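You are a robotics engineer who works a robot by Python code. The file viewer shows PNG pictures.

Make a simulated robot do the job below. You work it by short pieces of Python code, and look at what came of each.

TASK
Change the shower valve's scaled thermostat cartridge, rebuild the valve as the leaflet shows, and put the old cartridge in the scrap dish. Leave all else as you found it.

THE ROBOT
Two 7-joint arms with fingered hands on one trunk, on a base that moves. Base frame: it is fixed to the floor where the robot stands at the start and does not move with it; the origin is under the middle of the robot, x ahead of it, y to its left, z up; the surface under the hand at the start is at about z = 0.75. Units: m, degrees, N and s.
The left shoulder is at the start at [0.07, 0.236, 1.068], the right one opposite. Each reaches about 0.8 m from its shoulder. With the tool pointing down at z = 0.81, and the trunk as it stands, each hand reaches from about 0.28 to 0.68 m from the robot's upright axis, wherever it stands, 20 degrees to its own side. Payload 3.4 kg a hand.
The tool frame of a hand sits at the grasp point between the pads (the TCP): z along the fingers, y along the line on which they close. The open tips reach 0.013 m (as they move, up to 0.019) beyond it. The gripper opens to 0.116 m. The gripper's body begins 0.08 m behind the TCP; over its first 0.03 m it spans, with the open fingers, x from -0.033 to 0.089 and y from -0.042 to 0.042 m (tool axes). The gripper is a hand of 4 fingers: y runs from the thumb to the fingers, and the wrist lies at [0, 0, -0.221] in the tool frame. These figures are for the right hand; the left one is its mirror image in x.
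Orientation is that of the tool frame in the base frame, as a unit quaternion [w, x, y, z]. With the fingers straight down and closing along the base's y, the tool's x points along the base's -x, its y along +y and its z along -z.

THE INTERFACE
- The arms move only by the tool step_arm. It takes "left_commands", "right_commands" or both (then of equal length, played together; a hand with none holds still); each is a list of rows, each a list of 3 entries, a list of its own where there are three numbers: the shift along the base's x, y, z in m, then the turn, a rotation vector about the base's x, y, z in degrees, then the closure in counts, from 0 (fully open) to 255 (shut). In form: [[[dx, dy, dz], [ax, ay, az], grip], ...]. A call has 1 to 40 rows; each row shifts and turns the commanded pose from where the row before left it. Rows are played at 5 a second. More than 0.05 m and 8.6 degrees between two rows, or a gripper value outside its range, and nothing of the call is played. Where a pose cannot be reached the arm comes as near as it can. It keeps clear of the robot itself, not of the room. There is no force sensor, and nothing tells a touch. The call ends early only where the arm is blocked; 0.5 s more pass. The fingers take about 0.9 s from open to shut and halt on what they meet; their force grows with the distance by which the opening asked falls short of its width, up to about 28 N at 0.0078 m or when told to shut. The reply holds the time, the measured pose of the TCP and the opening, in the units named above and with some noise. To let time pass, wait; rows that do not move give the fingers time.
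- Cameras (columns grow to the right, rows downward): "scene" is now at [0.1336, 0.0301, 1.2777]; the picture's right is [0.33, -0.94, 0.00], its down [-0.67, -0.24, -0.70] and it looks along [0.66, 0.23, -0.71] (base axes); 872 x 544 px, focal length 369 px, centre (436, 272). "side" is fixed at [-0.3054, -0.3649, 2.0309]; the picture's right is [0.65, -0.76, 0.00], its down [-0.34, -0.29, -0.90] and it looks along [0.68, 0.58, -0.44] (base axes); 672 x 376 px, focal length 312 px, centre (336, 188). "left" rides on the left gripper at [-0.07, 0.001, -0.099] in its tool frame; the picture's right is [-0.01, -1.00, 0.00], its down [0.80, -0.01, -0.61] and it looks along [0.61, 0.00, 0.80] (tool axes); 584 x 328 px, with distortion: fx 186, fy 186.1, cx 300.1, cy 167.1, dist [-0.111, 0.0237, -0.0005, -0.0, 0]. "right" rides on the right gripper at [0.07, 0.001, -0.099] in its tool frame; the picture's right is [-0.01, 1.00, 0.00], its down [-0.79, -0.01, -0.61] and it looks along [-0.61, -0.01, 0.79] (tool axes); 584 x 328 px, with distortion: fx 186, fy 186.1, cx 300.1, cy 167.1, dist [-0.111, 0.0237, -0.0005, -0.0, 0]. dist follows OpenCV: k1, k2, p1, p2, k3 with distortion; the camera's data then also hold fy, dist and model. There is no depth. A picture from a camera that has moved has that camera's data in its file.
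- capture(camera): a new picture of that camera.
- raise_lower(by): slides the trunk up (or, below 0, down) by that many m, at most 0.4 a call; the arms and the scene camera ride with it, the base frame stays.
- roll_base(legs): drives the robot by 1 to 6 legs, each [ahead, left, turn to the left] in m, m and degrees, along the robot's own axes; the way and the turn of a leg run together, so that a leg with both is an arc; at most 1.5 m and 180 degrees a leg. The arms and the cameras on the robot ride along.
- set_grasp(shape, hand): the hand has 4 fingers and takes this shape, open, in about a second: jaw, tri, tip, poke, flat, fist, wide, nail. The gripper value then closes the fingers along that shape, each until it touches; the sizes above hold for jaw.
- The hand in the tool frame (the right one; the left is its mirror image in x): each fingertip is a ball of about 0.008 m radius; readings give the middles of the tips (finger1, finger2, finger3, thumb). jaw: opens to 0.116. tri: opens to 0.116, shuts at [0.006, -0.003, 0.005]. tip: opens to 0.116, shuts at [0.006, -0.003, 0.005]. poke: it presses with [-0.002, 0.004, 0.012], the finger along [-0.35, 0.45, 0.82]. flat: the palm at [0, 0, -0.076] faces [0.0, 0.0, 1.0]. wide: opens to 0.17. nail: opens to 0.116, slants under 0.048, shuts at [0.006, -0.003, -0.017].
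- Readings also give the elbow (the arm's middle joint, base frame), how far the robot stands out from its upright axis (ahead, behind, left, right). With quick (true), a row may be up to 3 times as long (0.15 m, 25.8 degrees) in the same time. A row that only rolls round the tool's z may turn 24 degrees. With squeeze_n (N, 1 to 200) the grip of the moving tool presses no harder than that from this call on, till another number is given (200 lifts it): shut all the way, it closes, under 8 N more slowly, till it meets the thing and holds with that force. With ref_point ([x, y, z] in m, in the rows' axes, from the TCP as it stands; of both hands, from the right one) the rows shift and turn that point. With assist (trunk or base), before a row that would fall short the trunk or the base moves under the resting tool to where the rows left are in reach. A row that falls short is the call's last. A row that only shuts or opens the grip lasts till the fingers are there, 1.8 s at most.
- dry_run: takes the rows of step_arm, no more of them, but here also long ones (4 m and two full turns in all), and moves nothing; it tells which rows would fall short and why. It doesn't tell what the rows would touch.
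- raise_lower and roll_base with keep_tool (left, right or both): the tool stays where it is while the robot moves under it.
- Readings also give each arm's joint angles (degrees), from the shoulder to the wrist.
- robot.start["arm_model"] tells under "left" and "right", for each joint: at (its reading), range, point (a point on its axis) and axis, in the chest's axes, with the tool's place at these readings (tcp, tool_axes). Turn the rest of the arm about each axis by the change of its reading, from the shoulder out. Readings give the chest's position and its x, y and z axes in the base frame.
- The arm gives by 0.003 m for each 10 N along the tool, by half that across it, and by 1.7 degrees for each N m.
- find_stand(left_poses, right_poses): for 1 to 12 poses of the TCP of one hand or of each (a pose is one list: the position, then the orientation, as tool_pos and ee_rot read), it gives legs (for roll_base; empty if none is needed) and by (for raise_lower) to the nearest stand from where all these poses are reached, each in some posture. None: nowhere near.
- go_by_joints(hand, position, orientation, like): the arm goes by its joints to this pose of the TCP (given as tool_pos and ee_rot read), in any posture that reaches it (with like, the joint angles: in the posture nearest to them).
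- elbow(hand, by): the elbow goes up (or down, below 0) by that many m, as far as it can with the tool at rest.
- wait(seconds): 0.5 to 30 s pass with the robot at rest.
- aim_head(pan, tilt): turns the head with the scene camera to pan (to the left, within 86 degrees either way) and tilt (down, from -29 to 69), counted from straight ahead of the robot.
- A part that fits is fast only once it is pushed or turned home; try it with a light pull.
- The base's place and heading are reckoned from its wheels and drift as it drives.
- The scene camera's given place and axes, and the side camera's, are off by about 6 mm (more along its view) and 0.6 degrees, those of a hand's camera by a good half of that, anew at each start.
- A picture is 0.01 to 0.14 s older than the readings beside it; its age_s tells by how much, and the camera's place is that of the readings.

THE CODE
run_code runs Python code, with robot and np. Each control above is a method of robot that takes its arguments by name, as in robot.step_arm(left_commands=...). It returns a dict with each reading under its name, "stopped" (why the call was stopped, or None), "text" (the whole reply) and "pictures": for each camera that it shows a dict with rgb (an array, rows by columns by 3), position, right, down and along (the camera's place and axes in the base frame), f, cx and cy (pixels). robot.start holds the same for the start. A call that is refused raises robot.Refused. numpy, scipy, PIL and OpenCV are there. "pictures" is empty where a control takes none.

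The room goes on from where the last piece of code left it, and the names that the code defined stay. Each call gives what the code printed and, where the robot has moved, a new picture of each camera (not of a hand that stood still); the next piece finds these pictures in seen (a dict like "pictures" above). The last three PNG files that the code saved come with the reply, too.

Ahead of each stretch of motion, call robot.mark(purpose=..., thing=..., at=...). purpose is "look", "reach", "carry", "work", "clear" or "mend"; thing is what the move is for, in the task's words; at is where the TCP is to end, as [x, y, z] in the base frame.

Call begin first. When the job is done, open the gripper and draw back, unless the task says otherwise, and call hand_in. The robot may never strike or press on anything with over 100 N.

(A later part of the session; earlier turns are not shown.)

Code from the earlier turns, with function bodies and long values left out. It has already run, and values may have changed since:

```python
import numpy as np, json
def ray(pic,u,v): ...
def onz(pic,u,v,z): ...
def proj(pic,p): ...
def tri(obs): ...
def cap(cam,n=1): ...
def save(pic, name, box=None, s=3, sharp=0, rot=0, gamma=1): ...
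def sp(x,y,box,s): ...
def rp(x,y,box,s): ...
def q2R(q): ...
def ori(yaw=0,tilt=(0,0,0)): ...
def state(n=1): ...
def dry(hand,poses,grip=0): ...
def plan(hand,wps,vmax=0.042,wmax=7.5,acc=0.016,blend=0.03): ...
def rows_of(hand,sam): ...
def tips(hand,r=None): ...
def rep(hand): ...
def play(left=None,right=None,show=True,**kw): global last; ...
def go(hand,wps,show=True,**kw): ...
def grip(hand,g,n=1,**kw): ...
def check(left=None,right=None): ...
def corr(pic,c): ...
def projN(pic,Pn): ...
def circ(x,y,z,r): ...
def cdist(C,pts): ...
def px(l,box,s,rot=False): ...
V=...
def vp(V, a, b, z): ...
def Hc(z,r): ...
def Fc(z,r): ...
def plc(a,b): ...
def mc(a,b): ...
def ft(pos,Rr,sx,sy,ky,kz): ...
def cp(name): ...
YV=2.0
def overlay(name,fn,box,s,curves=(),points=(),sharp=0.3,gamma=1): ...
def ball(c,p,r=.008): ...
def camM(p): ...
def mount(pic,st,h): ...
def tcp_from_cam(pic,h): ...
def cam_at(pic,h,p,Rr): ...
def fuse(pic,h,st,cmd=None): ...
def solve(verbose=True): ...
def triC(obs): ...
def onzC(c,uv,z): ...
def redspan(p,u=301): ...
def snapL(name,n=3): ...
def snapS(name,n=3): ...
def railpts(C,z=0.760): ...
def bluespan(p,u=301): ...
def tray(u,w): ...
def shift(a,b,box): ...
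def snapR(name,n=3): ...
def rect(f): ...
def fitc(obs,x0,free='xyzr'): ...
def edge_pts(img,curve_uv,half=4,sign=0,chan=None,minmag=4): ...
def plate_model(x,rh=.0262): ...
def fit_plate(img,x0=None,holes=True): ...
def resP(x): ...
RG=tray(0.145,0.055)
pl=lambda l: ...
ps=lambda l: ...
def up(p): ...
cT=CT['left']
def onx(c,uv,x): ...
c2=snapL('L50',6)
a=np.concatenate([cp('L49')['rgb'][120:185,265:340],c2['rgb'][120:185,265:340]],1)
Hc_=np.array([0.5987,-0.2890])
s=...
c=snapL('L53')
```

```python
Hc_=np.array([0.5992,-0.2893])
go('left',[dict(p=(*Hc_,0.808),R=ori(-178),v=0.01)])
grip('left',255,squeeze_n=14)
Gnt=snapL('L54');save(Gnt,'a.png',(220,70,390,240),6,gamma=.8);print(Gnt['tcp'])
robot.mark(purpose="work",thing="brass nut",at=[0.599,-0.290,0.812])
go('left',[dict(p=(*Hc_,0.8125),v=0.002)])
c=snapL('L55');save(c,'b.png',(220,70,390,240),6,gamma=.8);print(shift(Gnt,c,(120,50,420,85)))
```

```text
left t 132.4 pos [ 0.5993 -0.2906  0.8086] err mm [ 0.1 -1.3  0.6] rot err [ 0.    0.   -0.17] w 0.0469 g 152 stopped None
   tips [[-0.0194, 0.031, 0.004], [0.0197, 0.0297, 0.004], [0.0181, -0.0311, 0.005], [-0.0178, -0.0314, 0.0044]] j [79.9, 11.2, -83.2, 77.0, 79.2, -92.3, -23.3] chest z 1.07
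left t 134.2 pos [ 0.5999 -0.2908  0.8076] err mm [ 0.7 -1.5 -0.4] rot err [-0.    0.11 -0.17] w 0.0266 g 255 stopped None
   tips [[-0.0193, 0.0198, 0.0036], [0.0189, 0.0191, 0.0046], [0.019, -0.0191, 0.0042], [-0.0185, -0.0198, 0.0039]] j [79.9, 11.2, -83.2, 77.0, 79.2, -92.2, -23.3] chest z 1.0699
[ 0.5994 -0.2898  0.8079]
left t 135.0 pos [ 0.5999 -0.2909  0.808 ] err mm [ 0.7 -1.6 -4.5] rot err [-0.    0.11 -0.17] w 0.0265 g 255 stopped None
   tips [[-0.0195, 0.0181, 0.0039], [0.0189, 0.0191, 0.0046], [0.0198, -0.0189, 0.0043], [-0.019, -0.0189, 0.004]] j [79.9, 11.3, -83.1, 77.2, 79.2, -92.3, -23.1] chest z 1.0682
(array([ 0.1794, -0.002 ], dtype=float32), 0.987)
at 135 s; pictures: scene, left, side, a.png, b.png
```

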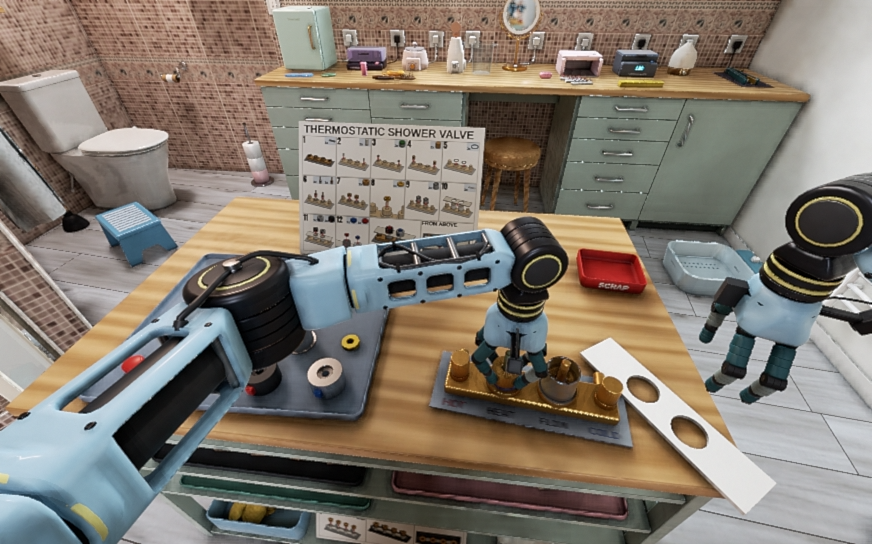

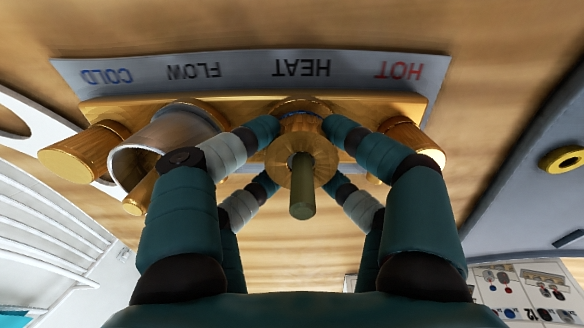

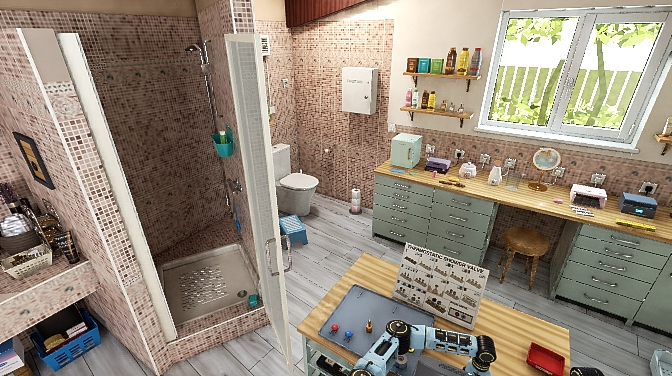

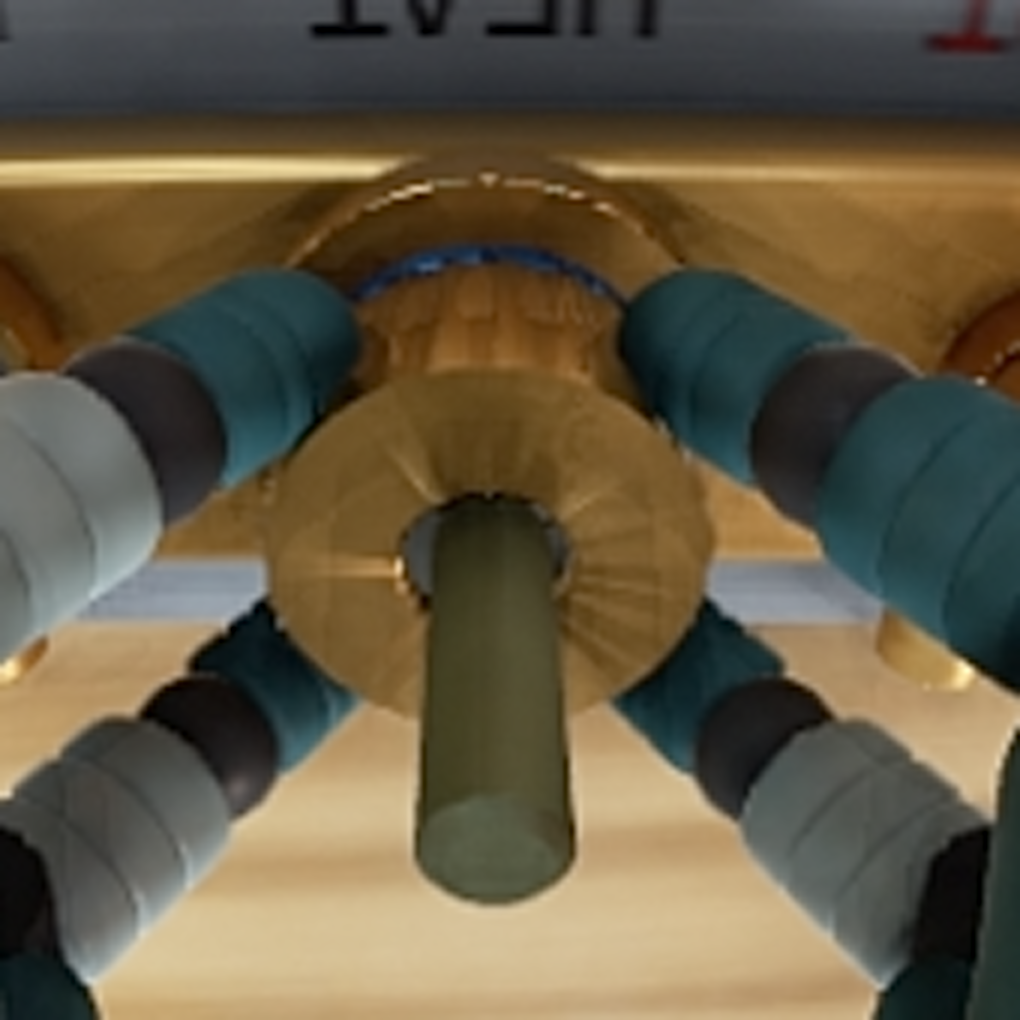

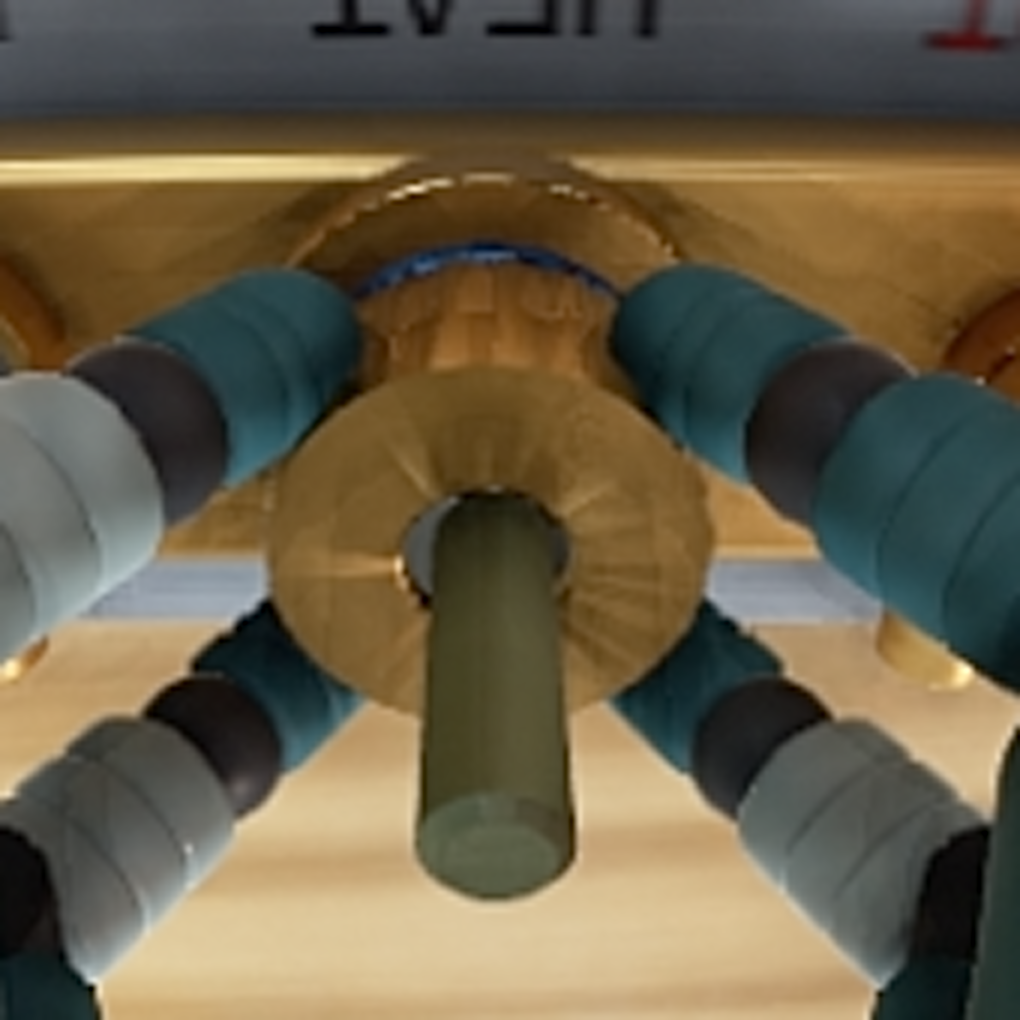

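```python
def turn(hand,xy,z0,z1,y0,y1,step=15,g=255,**kw):
    n=int(np.ceil(abs(y1-y0)/step))+1
    w=np.ones(n);w[0]=w[-1]=0.5;t=np.cumsum(w)/w.sum()
    return play(**{hand:[(np.r_[xy,z0+(z1-z0)*a],ori(y0+(y1-y0)*a),g) for a in t]},**kw)
play(left=[(np.r_[Hc_,0.8105],ori(-178),255)],show=False) if False else None
CMDz=0.8105
sam=[(np.r_[Hc_,0.8105],ori(-175),255)]+[(np.r_[Hc_,0.8105],ori(y),255) for y in (-166,-152,-137,-122,-107,-94,-88)]
play(left=sam)
c=snapL('L56');save(c,'a.png',(220,70,390,240),6,gamma=.8)
save(snapS('S56',4),'b.png',(440,310,600,430),8,sharp=.6)
print(tcp_from_cam(c,'left')[0])
```

```text
left t 137.2 pos [ 0.5999 -0.2891  0.8095] err mm [ 0.7  0.2 -1. ] rot err [ 0.32  0.33 -0.38] w 0.0263 g 255 stopped None
   tips [[-0.0195, 0.0181, 0.0039], [0.0185, 0.0178, 0.0048], [0.0198, -0.0189, 0.0043], [-0.0191, -0.0195, 0.0037]] j [76.6, 10.5, -78.7, 76.8, 75.0, -95.6, 65.9] chest z 1.0687
[ 0.5994 -0.2844  0.8041]
at 137 s; pictures: scene, left, side, a.png, b.png
```

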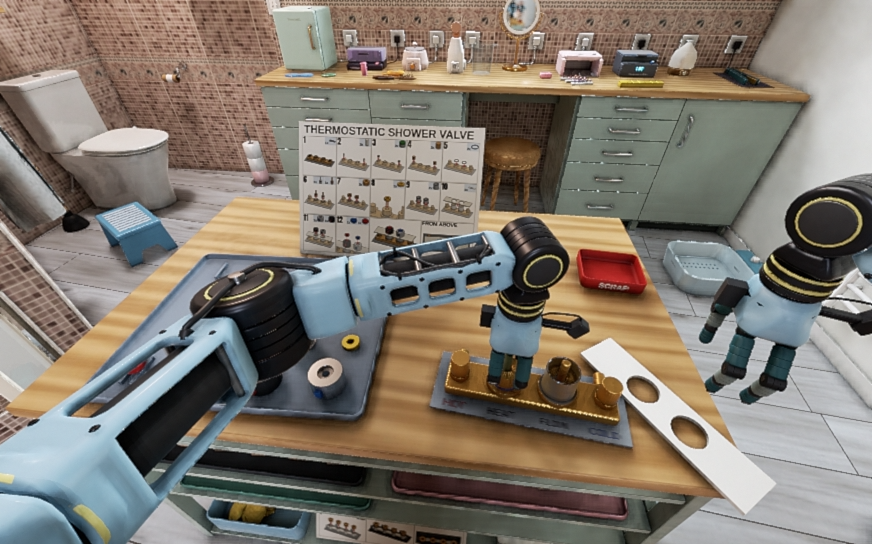

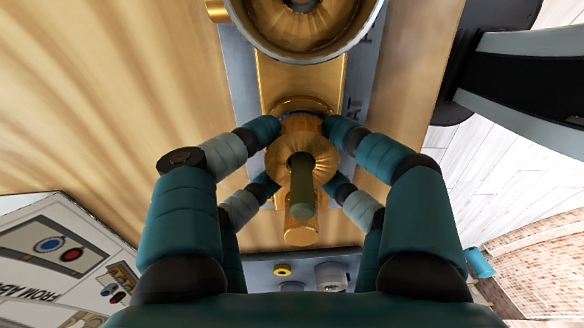

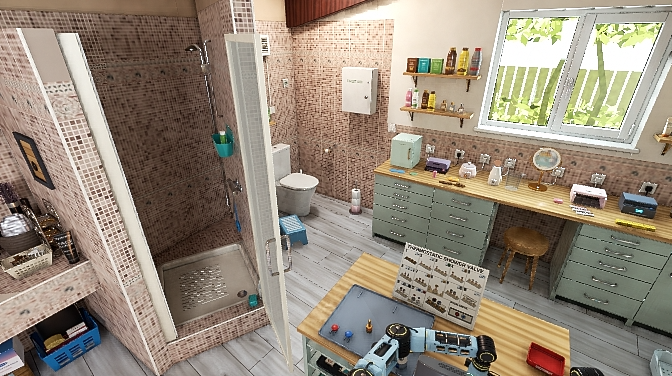

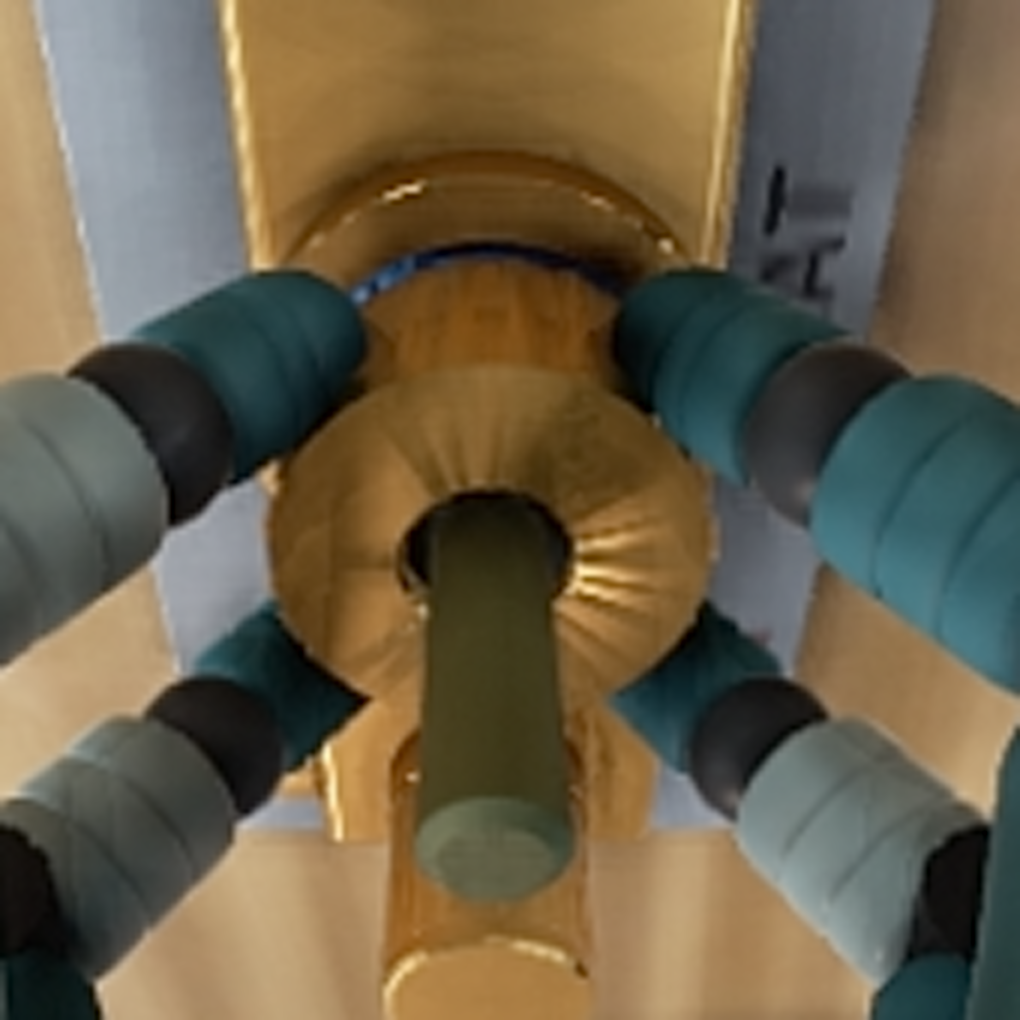

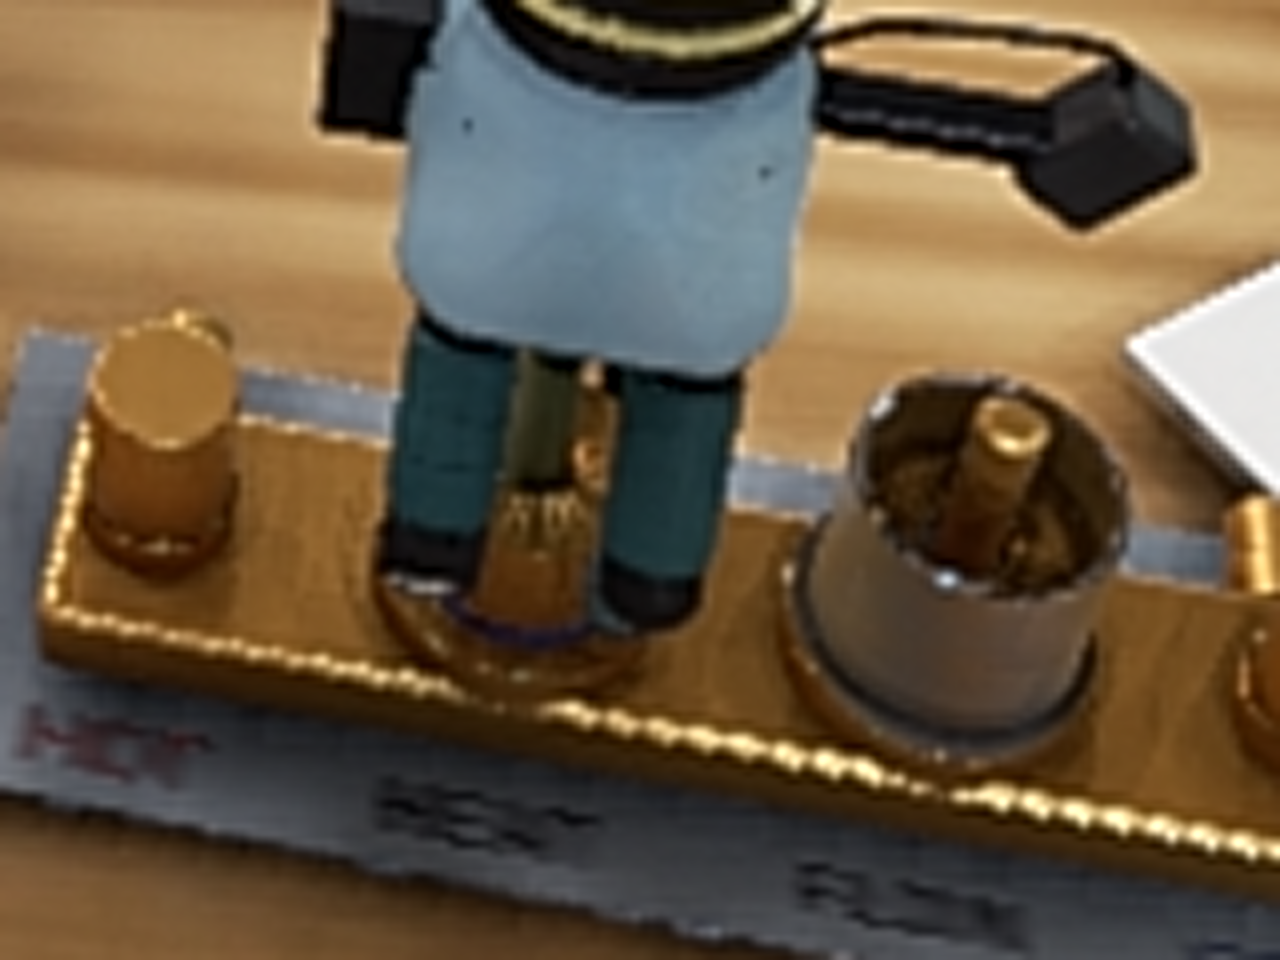

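```python
go('left',[dict(p=(*Hc_,0.8135),v=0.002)])
c2=snapL('L57');save(c2,'a.png',(220,70,390,240),6,gamma=.8);print(shift(c,c2,(200,0,400,90)),shift(c,c2,(280,190,325,225)))
```

```text
left t 137.9 pos [ 0.6    -0.2891  0.81  ] err mm [ 0.8  0.2 -3.5] rot err [ 0.24  0.25 -0.54] w 0.026 g 255 stopped None
   tips [[-0.0195, 0.0181, 0.0039], [0.0185, 0.0178, 0.0048], [0.0198, -0.0189, 0.0043], [-0.0191, -0.0195, 0.0037]] j [76.7, 10.5, -78.6, 77.0, 75.0, -95.7, 66.0] chest z 1.0691
(array([ 0.1209, -0.2186], dtype=float32), 0.997) (array([ 0.2022, -0.5003], dtype=float32), 0.966)
at 138 s; pictures: scene, side, a.png
```

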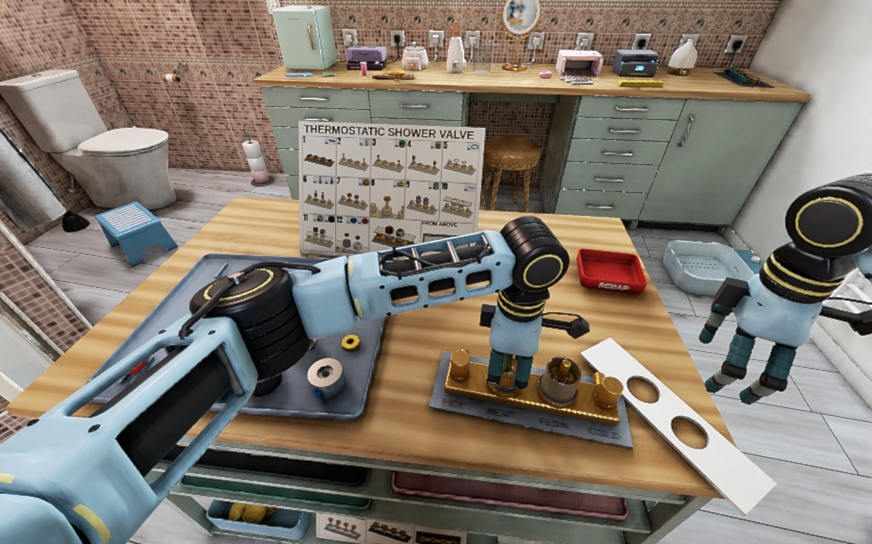

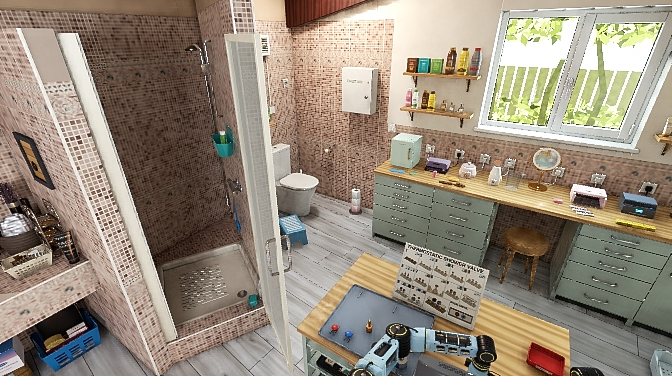

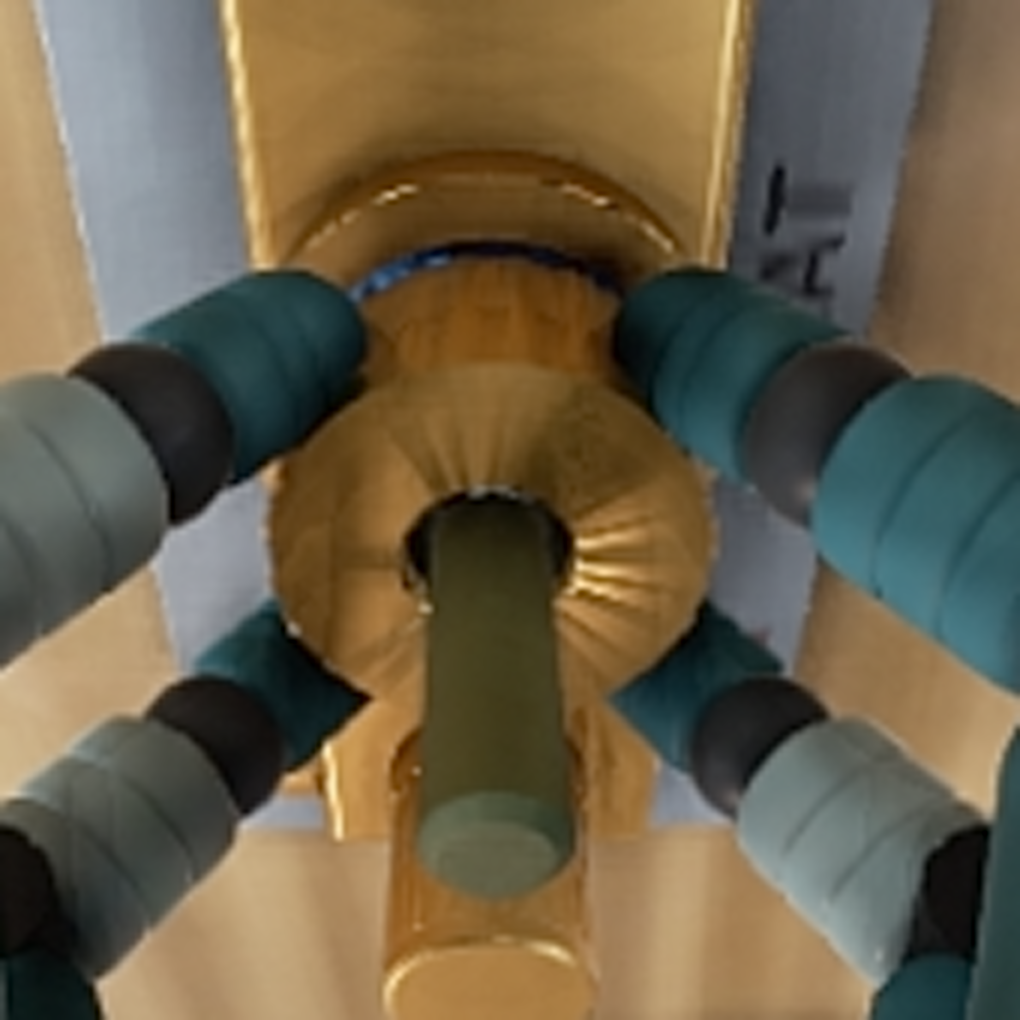

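```python
turn('left',Hc_,0.8128,0.8128,-88,2)
c=snapL('L58');save(c,'a.png',(220,70,390,240),6,gamma=.8)
save(snapS('S58',4),'b.png',(440,310,600,430),8,sharp=.6)
```

```text
left t 139.9 pos [ 0.5985 -0.2908  0.8095] err mm [-0.7 -1.5 -3.3] rot err [0.23 0.12 0.29] w 0.0257 g 255 stopped None
   tips [[-0.0195, 0.0181, 0.0039], [0.019, 0.0192, 0.0032], [0.0198, -0.0189, 0.0043], [-0.0193, -0.0193, 0.003]] j [72.7, 9.4, -73.0, 76.9, 69.7, -99.5, 155.4] chest z 1.068
at 140 s; pictures: scene, left, side, a.png, b.png
```

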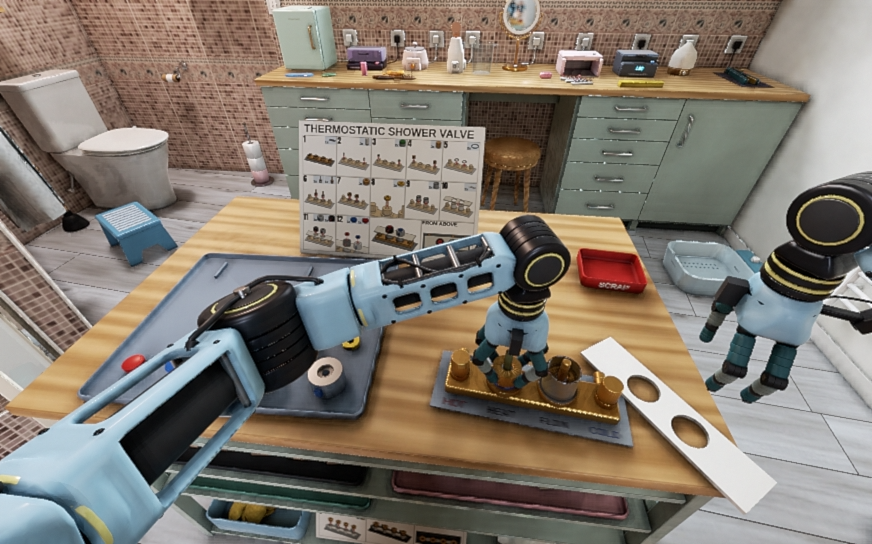

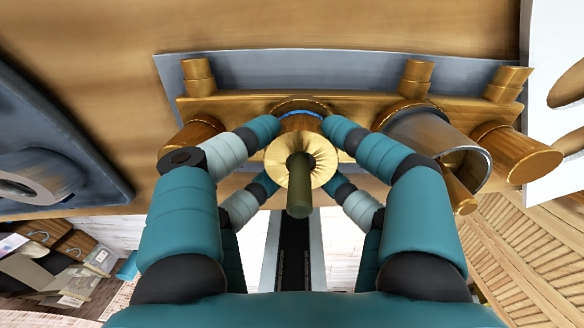

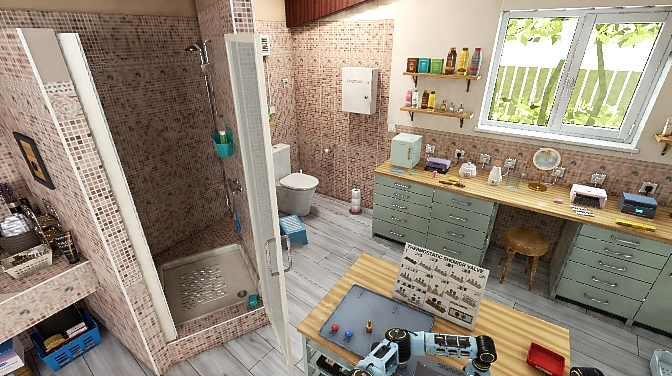

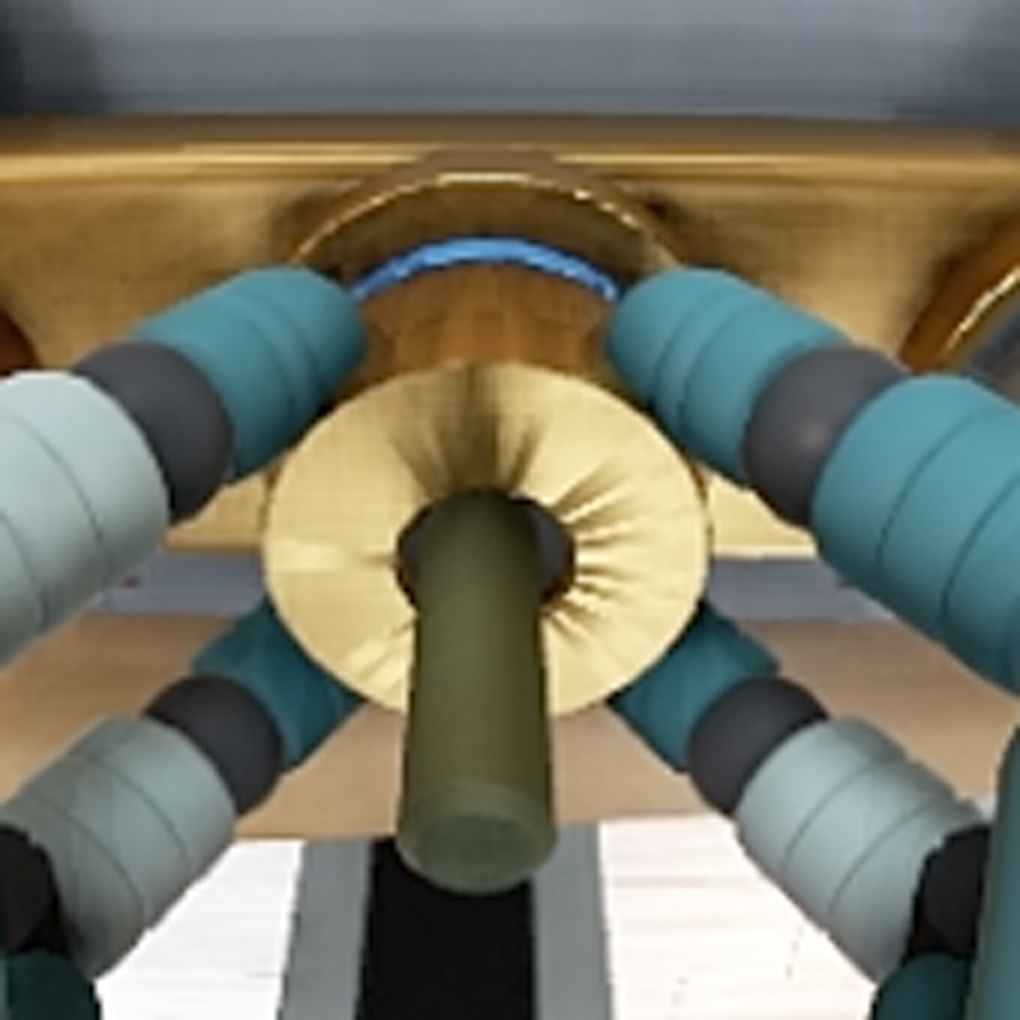

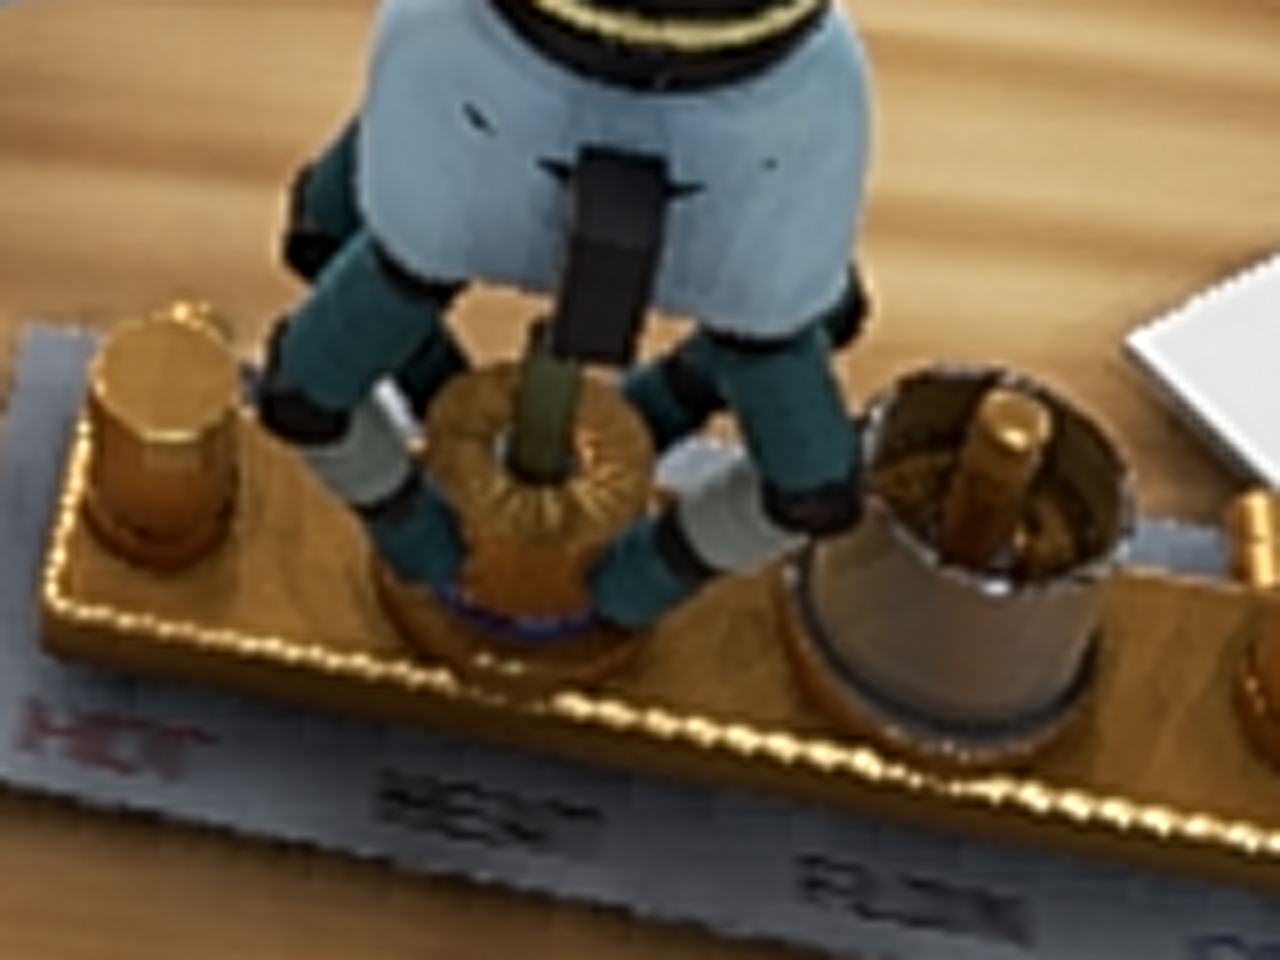

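```python
save(cp('L53'),'a.png',(320,90,500,300),6,gamma=.7)
for n,uv in dict(tip=(355,129),j1=(375,141),mid=(400,156),kn=(432,172)).items(): print(n,onx(cT,uv,-0.019))
```

```text
tip [-0.019  -0.0308  0.0024]
j1 [-0.019 -0.038 -0.011]
mid [-0.019  -0.0455 -0.0246]
kn [-0.019  -0.0548 -0.0362]
at 140 s; pictures: a.png
```

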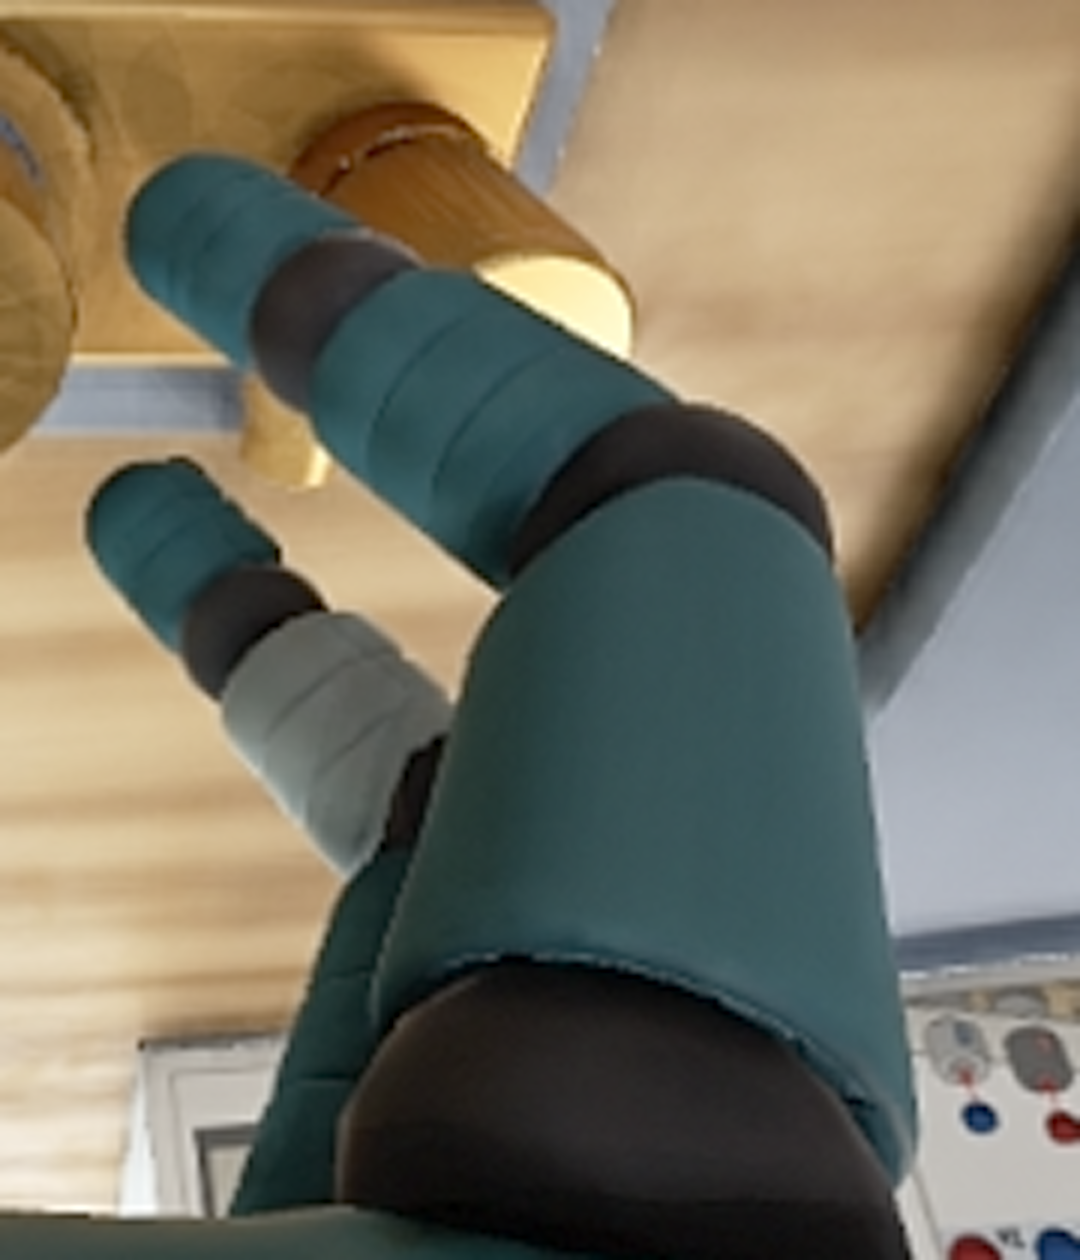

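```python
def windback(y0,y1,zg,zup=0.824,g=164):
    sam=[(np.r_[Hc_,zg],ori(y0),g)]*2+[(np.r_[Hc_,(zg+zup)/2],ori(y0),g),(np.r_[Hc_,zup],ori(y0),g)]
    n=int(np.ceil(abs(y1-y0)/22))+1;w=np.ones(n);w[0]=w[-1]=0.5;t=np.cumsum(w)/w.sum()
    sam+=[(np.r_[Hc_,zup],ori(y0+(y1-y0)*a),g) for a in t]
    sam+=[(np.r_[Hc_,zup-0.003],ori(y1),g),(np.r_[Hc_,zg+0.004],ori(y1),g),(np.r_[Hc_,zg],ori(y1),g)]
    return sam
s=windback(2,-268,0.8092);check(left=s);play(left=s)
c=snapL('L59');save(c,'a.png',(220,70,390,240),5,gamma=.8)
grip('left',255)
c=snapL('L60');save(c,'b.png',(220,70,390,240),5,gamma=.8)
```

```text
every row is in reach
left fingertips at the last pose, as now bent (base frame): [[0.579, -0.272, 0.805], [0.58, -0.31, 0.805], [0.618, -0.309, 0.805], [0.617, -0.271, 0.806]]
left t 144.6 pos [ 0.5975 -0.2906  0.8098] err mm [-1.7 -1.3  0.6] rot err [ 0.24  0.41 -0.22] w 0.0416 g 164 stopped None
   tips [[-0.0183, 0.0289, 0.0041], [0.0194, 0.0292, 0.0041], [0.0193, -0.0281, 0.0029], [-0.0191, -0.0284, 0.0048]] j [80.9, 10.9, -84.7, 76.4, 80.6, -91.5, -113.3] chest z 1.0715
left t 146.1 pos [ 0.5993 -0.291   0.8094] err mm [ 0.1 -1.7  0.2] rot err [ 0.24  0.41 -0.22] w 0.0256 g 255 stopped None
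   tips [[-0.0185, 0.02, 0.0047], [0.0185, 0.0185, 0.0044], [0.0191, -0.0188, 0.0043], [-0.0196, -0.0202, 0.0043]] j [80.8, 10.9, -84.7, 76.4, 80.6, -91.5, -113.3] chest z 1.0714
at 146 s; pictures: scene, left, side, a.png, b.png
```

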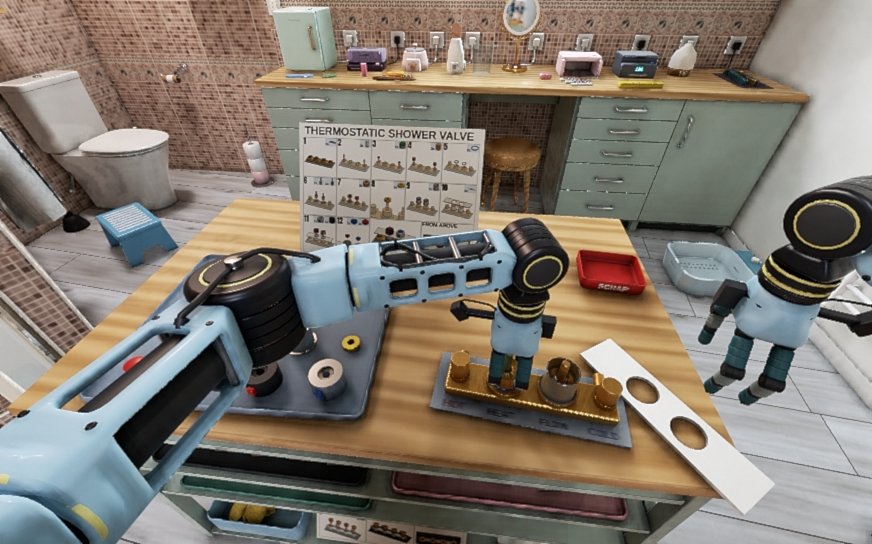

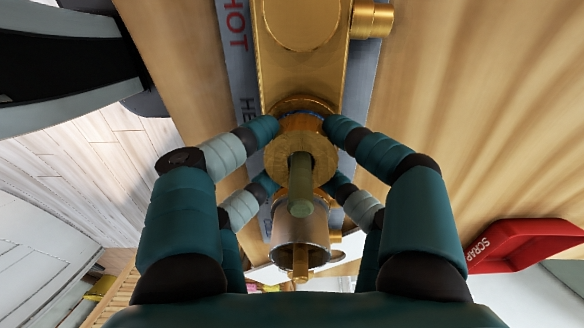

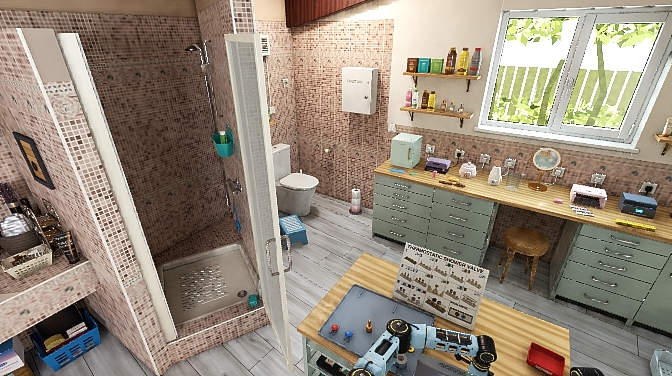

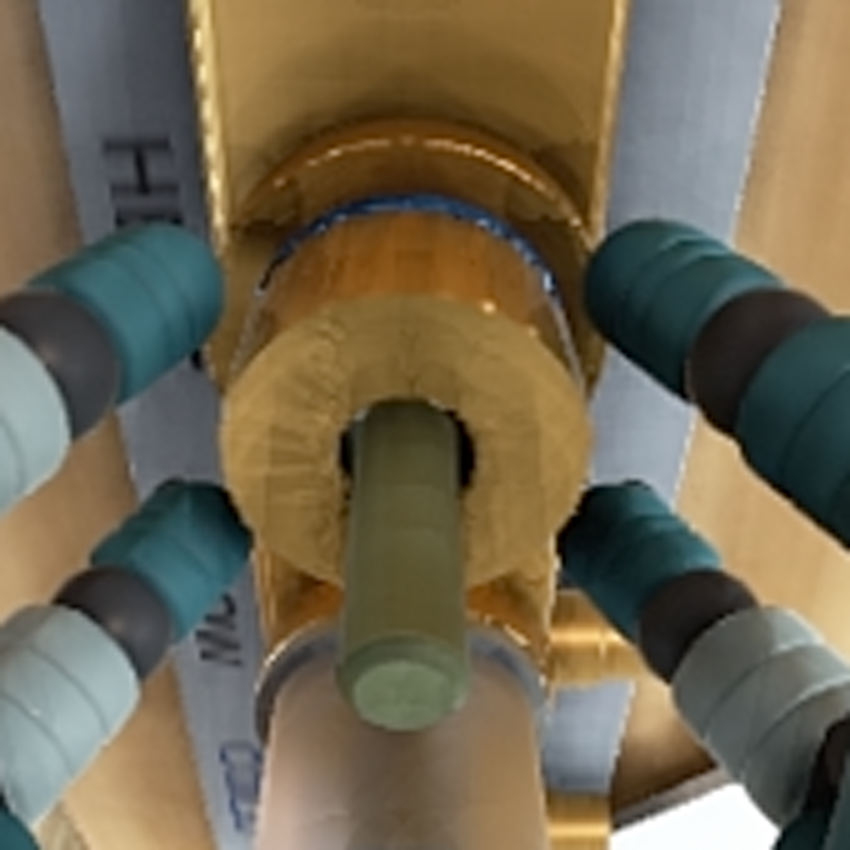

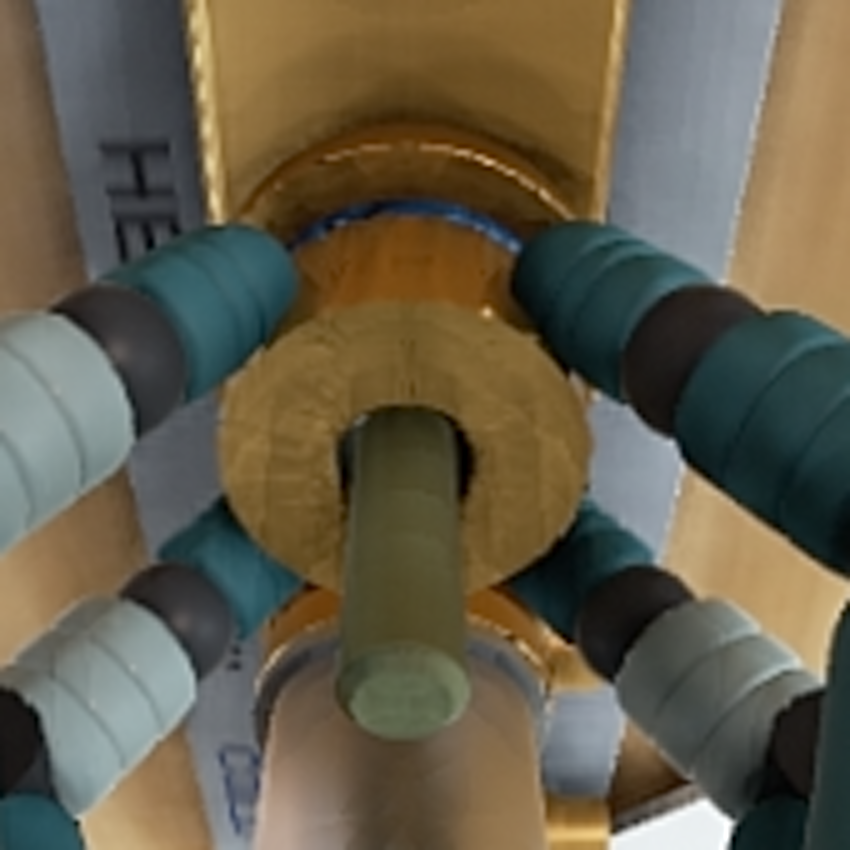

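```python
play(left=[(np.r_[Hc_,0.8115],ori(-268),255)],show=False) if False else None
turn('left',Hc_,0.812,0.8145,-268,2,step=18)
c=snapL('L61');save(c,'a.png',(220,70,390,240),6,gamma=.8)
save(snapS('S61',4),'b.png',(440,310,600,430),8,sharp=.6)
```

```text
Traceback (most recent call last):
  File "code68", line 3, in <module>
    turn('left',Hc_,0.812,0.8145,-268,2,step=18)
    ~~~~^^^^^^^^^^^^^^^^^^^^^^^^^^^^^^^^^^^^^^^^
  File "code63", line 5, in turn
    return play(**{hand:[(np.r_[xy,z0+(z1-z0)*a],ori(y0+(y1-y0)*a),g) for a in t]},**kw)
  File "code9", line 50, in play
    last=robot.step_arm(**args,**kw);LOG.append({k:v for k,v in last.items() if k!='pictures'})
Refused: row 1 steps farther than a row can; nothing moved
at 146 s; pictures: scene, side
```

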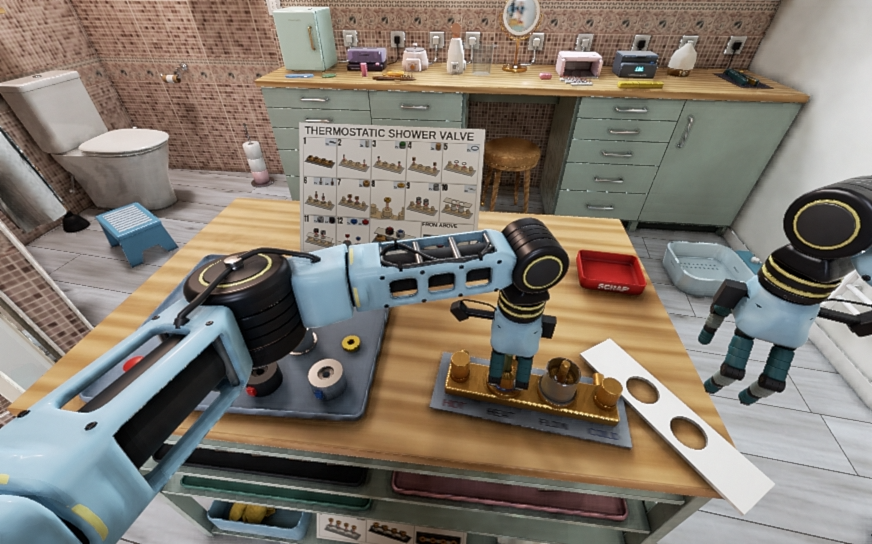

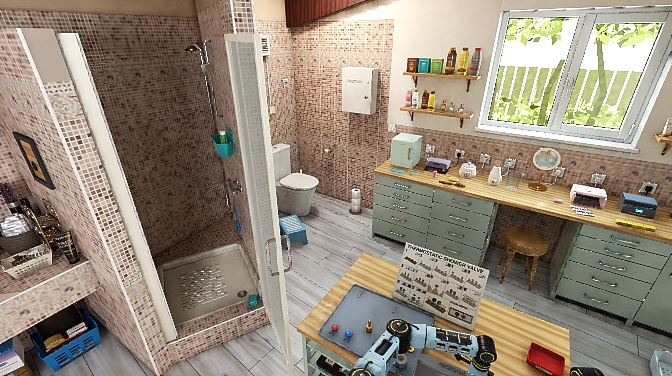

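```python
def turn(hand,xy,z,y0,y1,step=18,g=255,**kw):
    d=np.sign(y1-y0);sam=[(np.r_[xy,z],ori(y0+6*d),g)]
    a0=y0+6*d;a1=y1-6*d;n=int(np.ceil(abs(a1-a0)/step))
    sam+=[(np.r_[xy,z],ori(a0+(a1-a0)*k/n),g) for k in range(1,n+1)]+[(np.r_[xy,z],ori(y1),g)]
    return play(**{hand:sam},**kw)
turn('left',Hc_,0.8135,-268,2)
c=snapL('L61');save(c,'a.png',(220,70,390,240),6,gamma=.8)
save(snapS('S61',4),'b.png',(440,310,600,430),8,sharp=.6)
```

```text
left t 150.1 pos [ 0.5975 -0.2905  0.811 ] err mm [-1.7 -1.2 -2.5] rot err [0.23 0.   0.29] w 0.0252 g 255 stopped None
   tips [[-0.019, 0.0195, 0.0035], [0.0185, 0.0185, 0.0044], [0.0191, -0.0188, 0.0043], [-0.0195, -0.0191, 0.0037]] j [72.1, 9.4, -72.1, 77.2, 69.0, -99.8, 155.2] chest z 1.0679
at 150 s; pictures: scene, left, side, a.png, b.png
```

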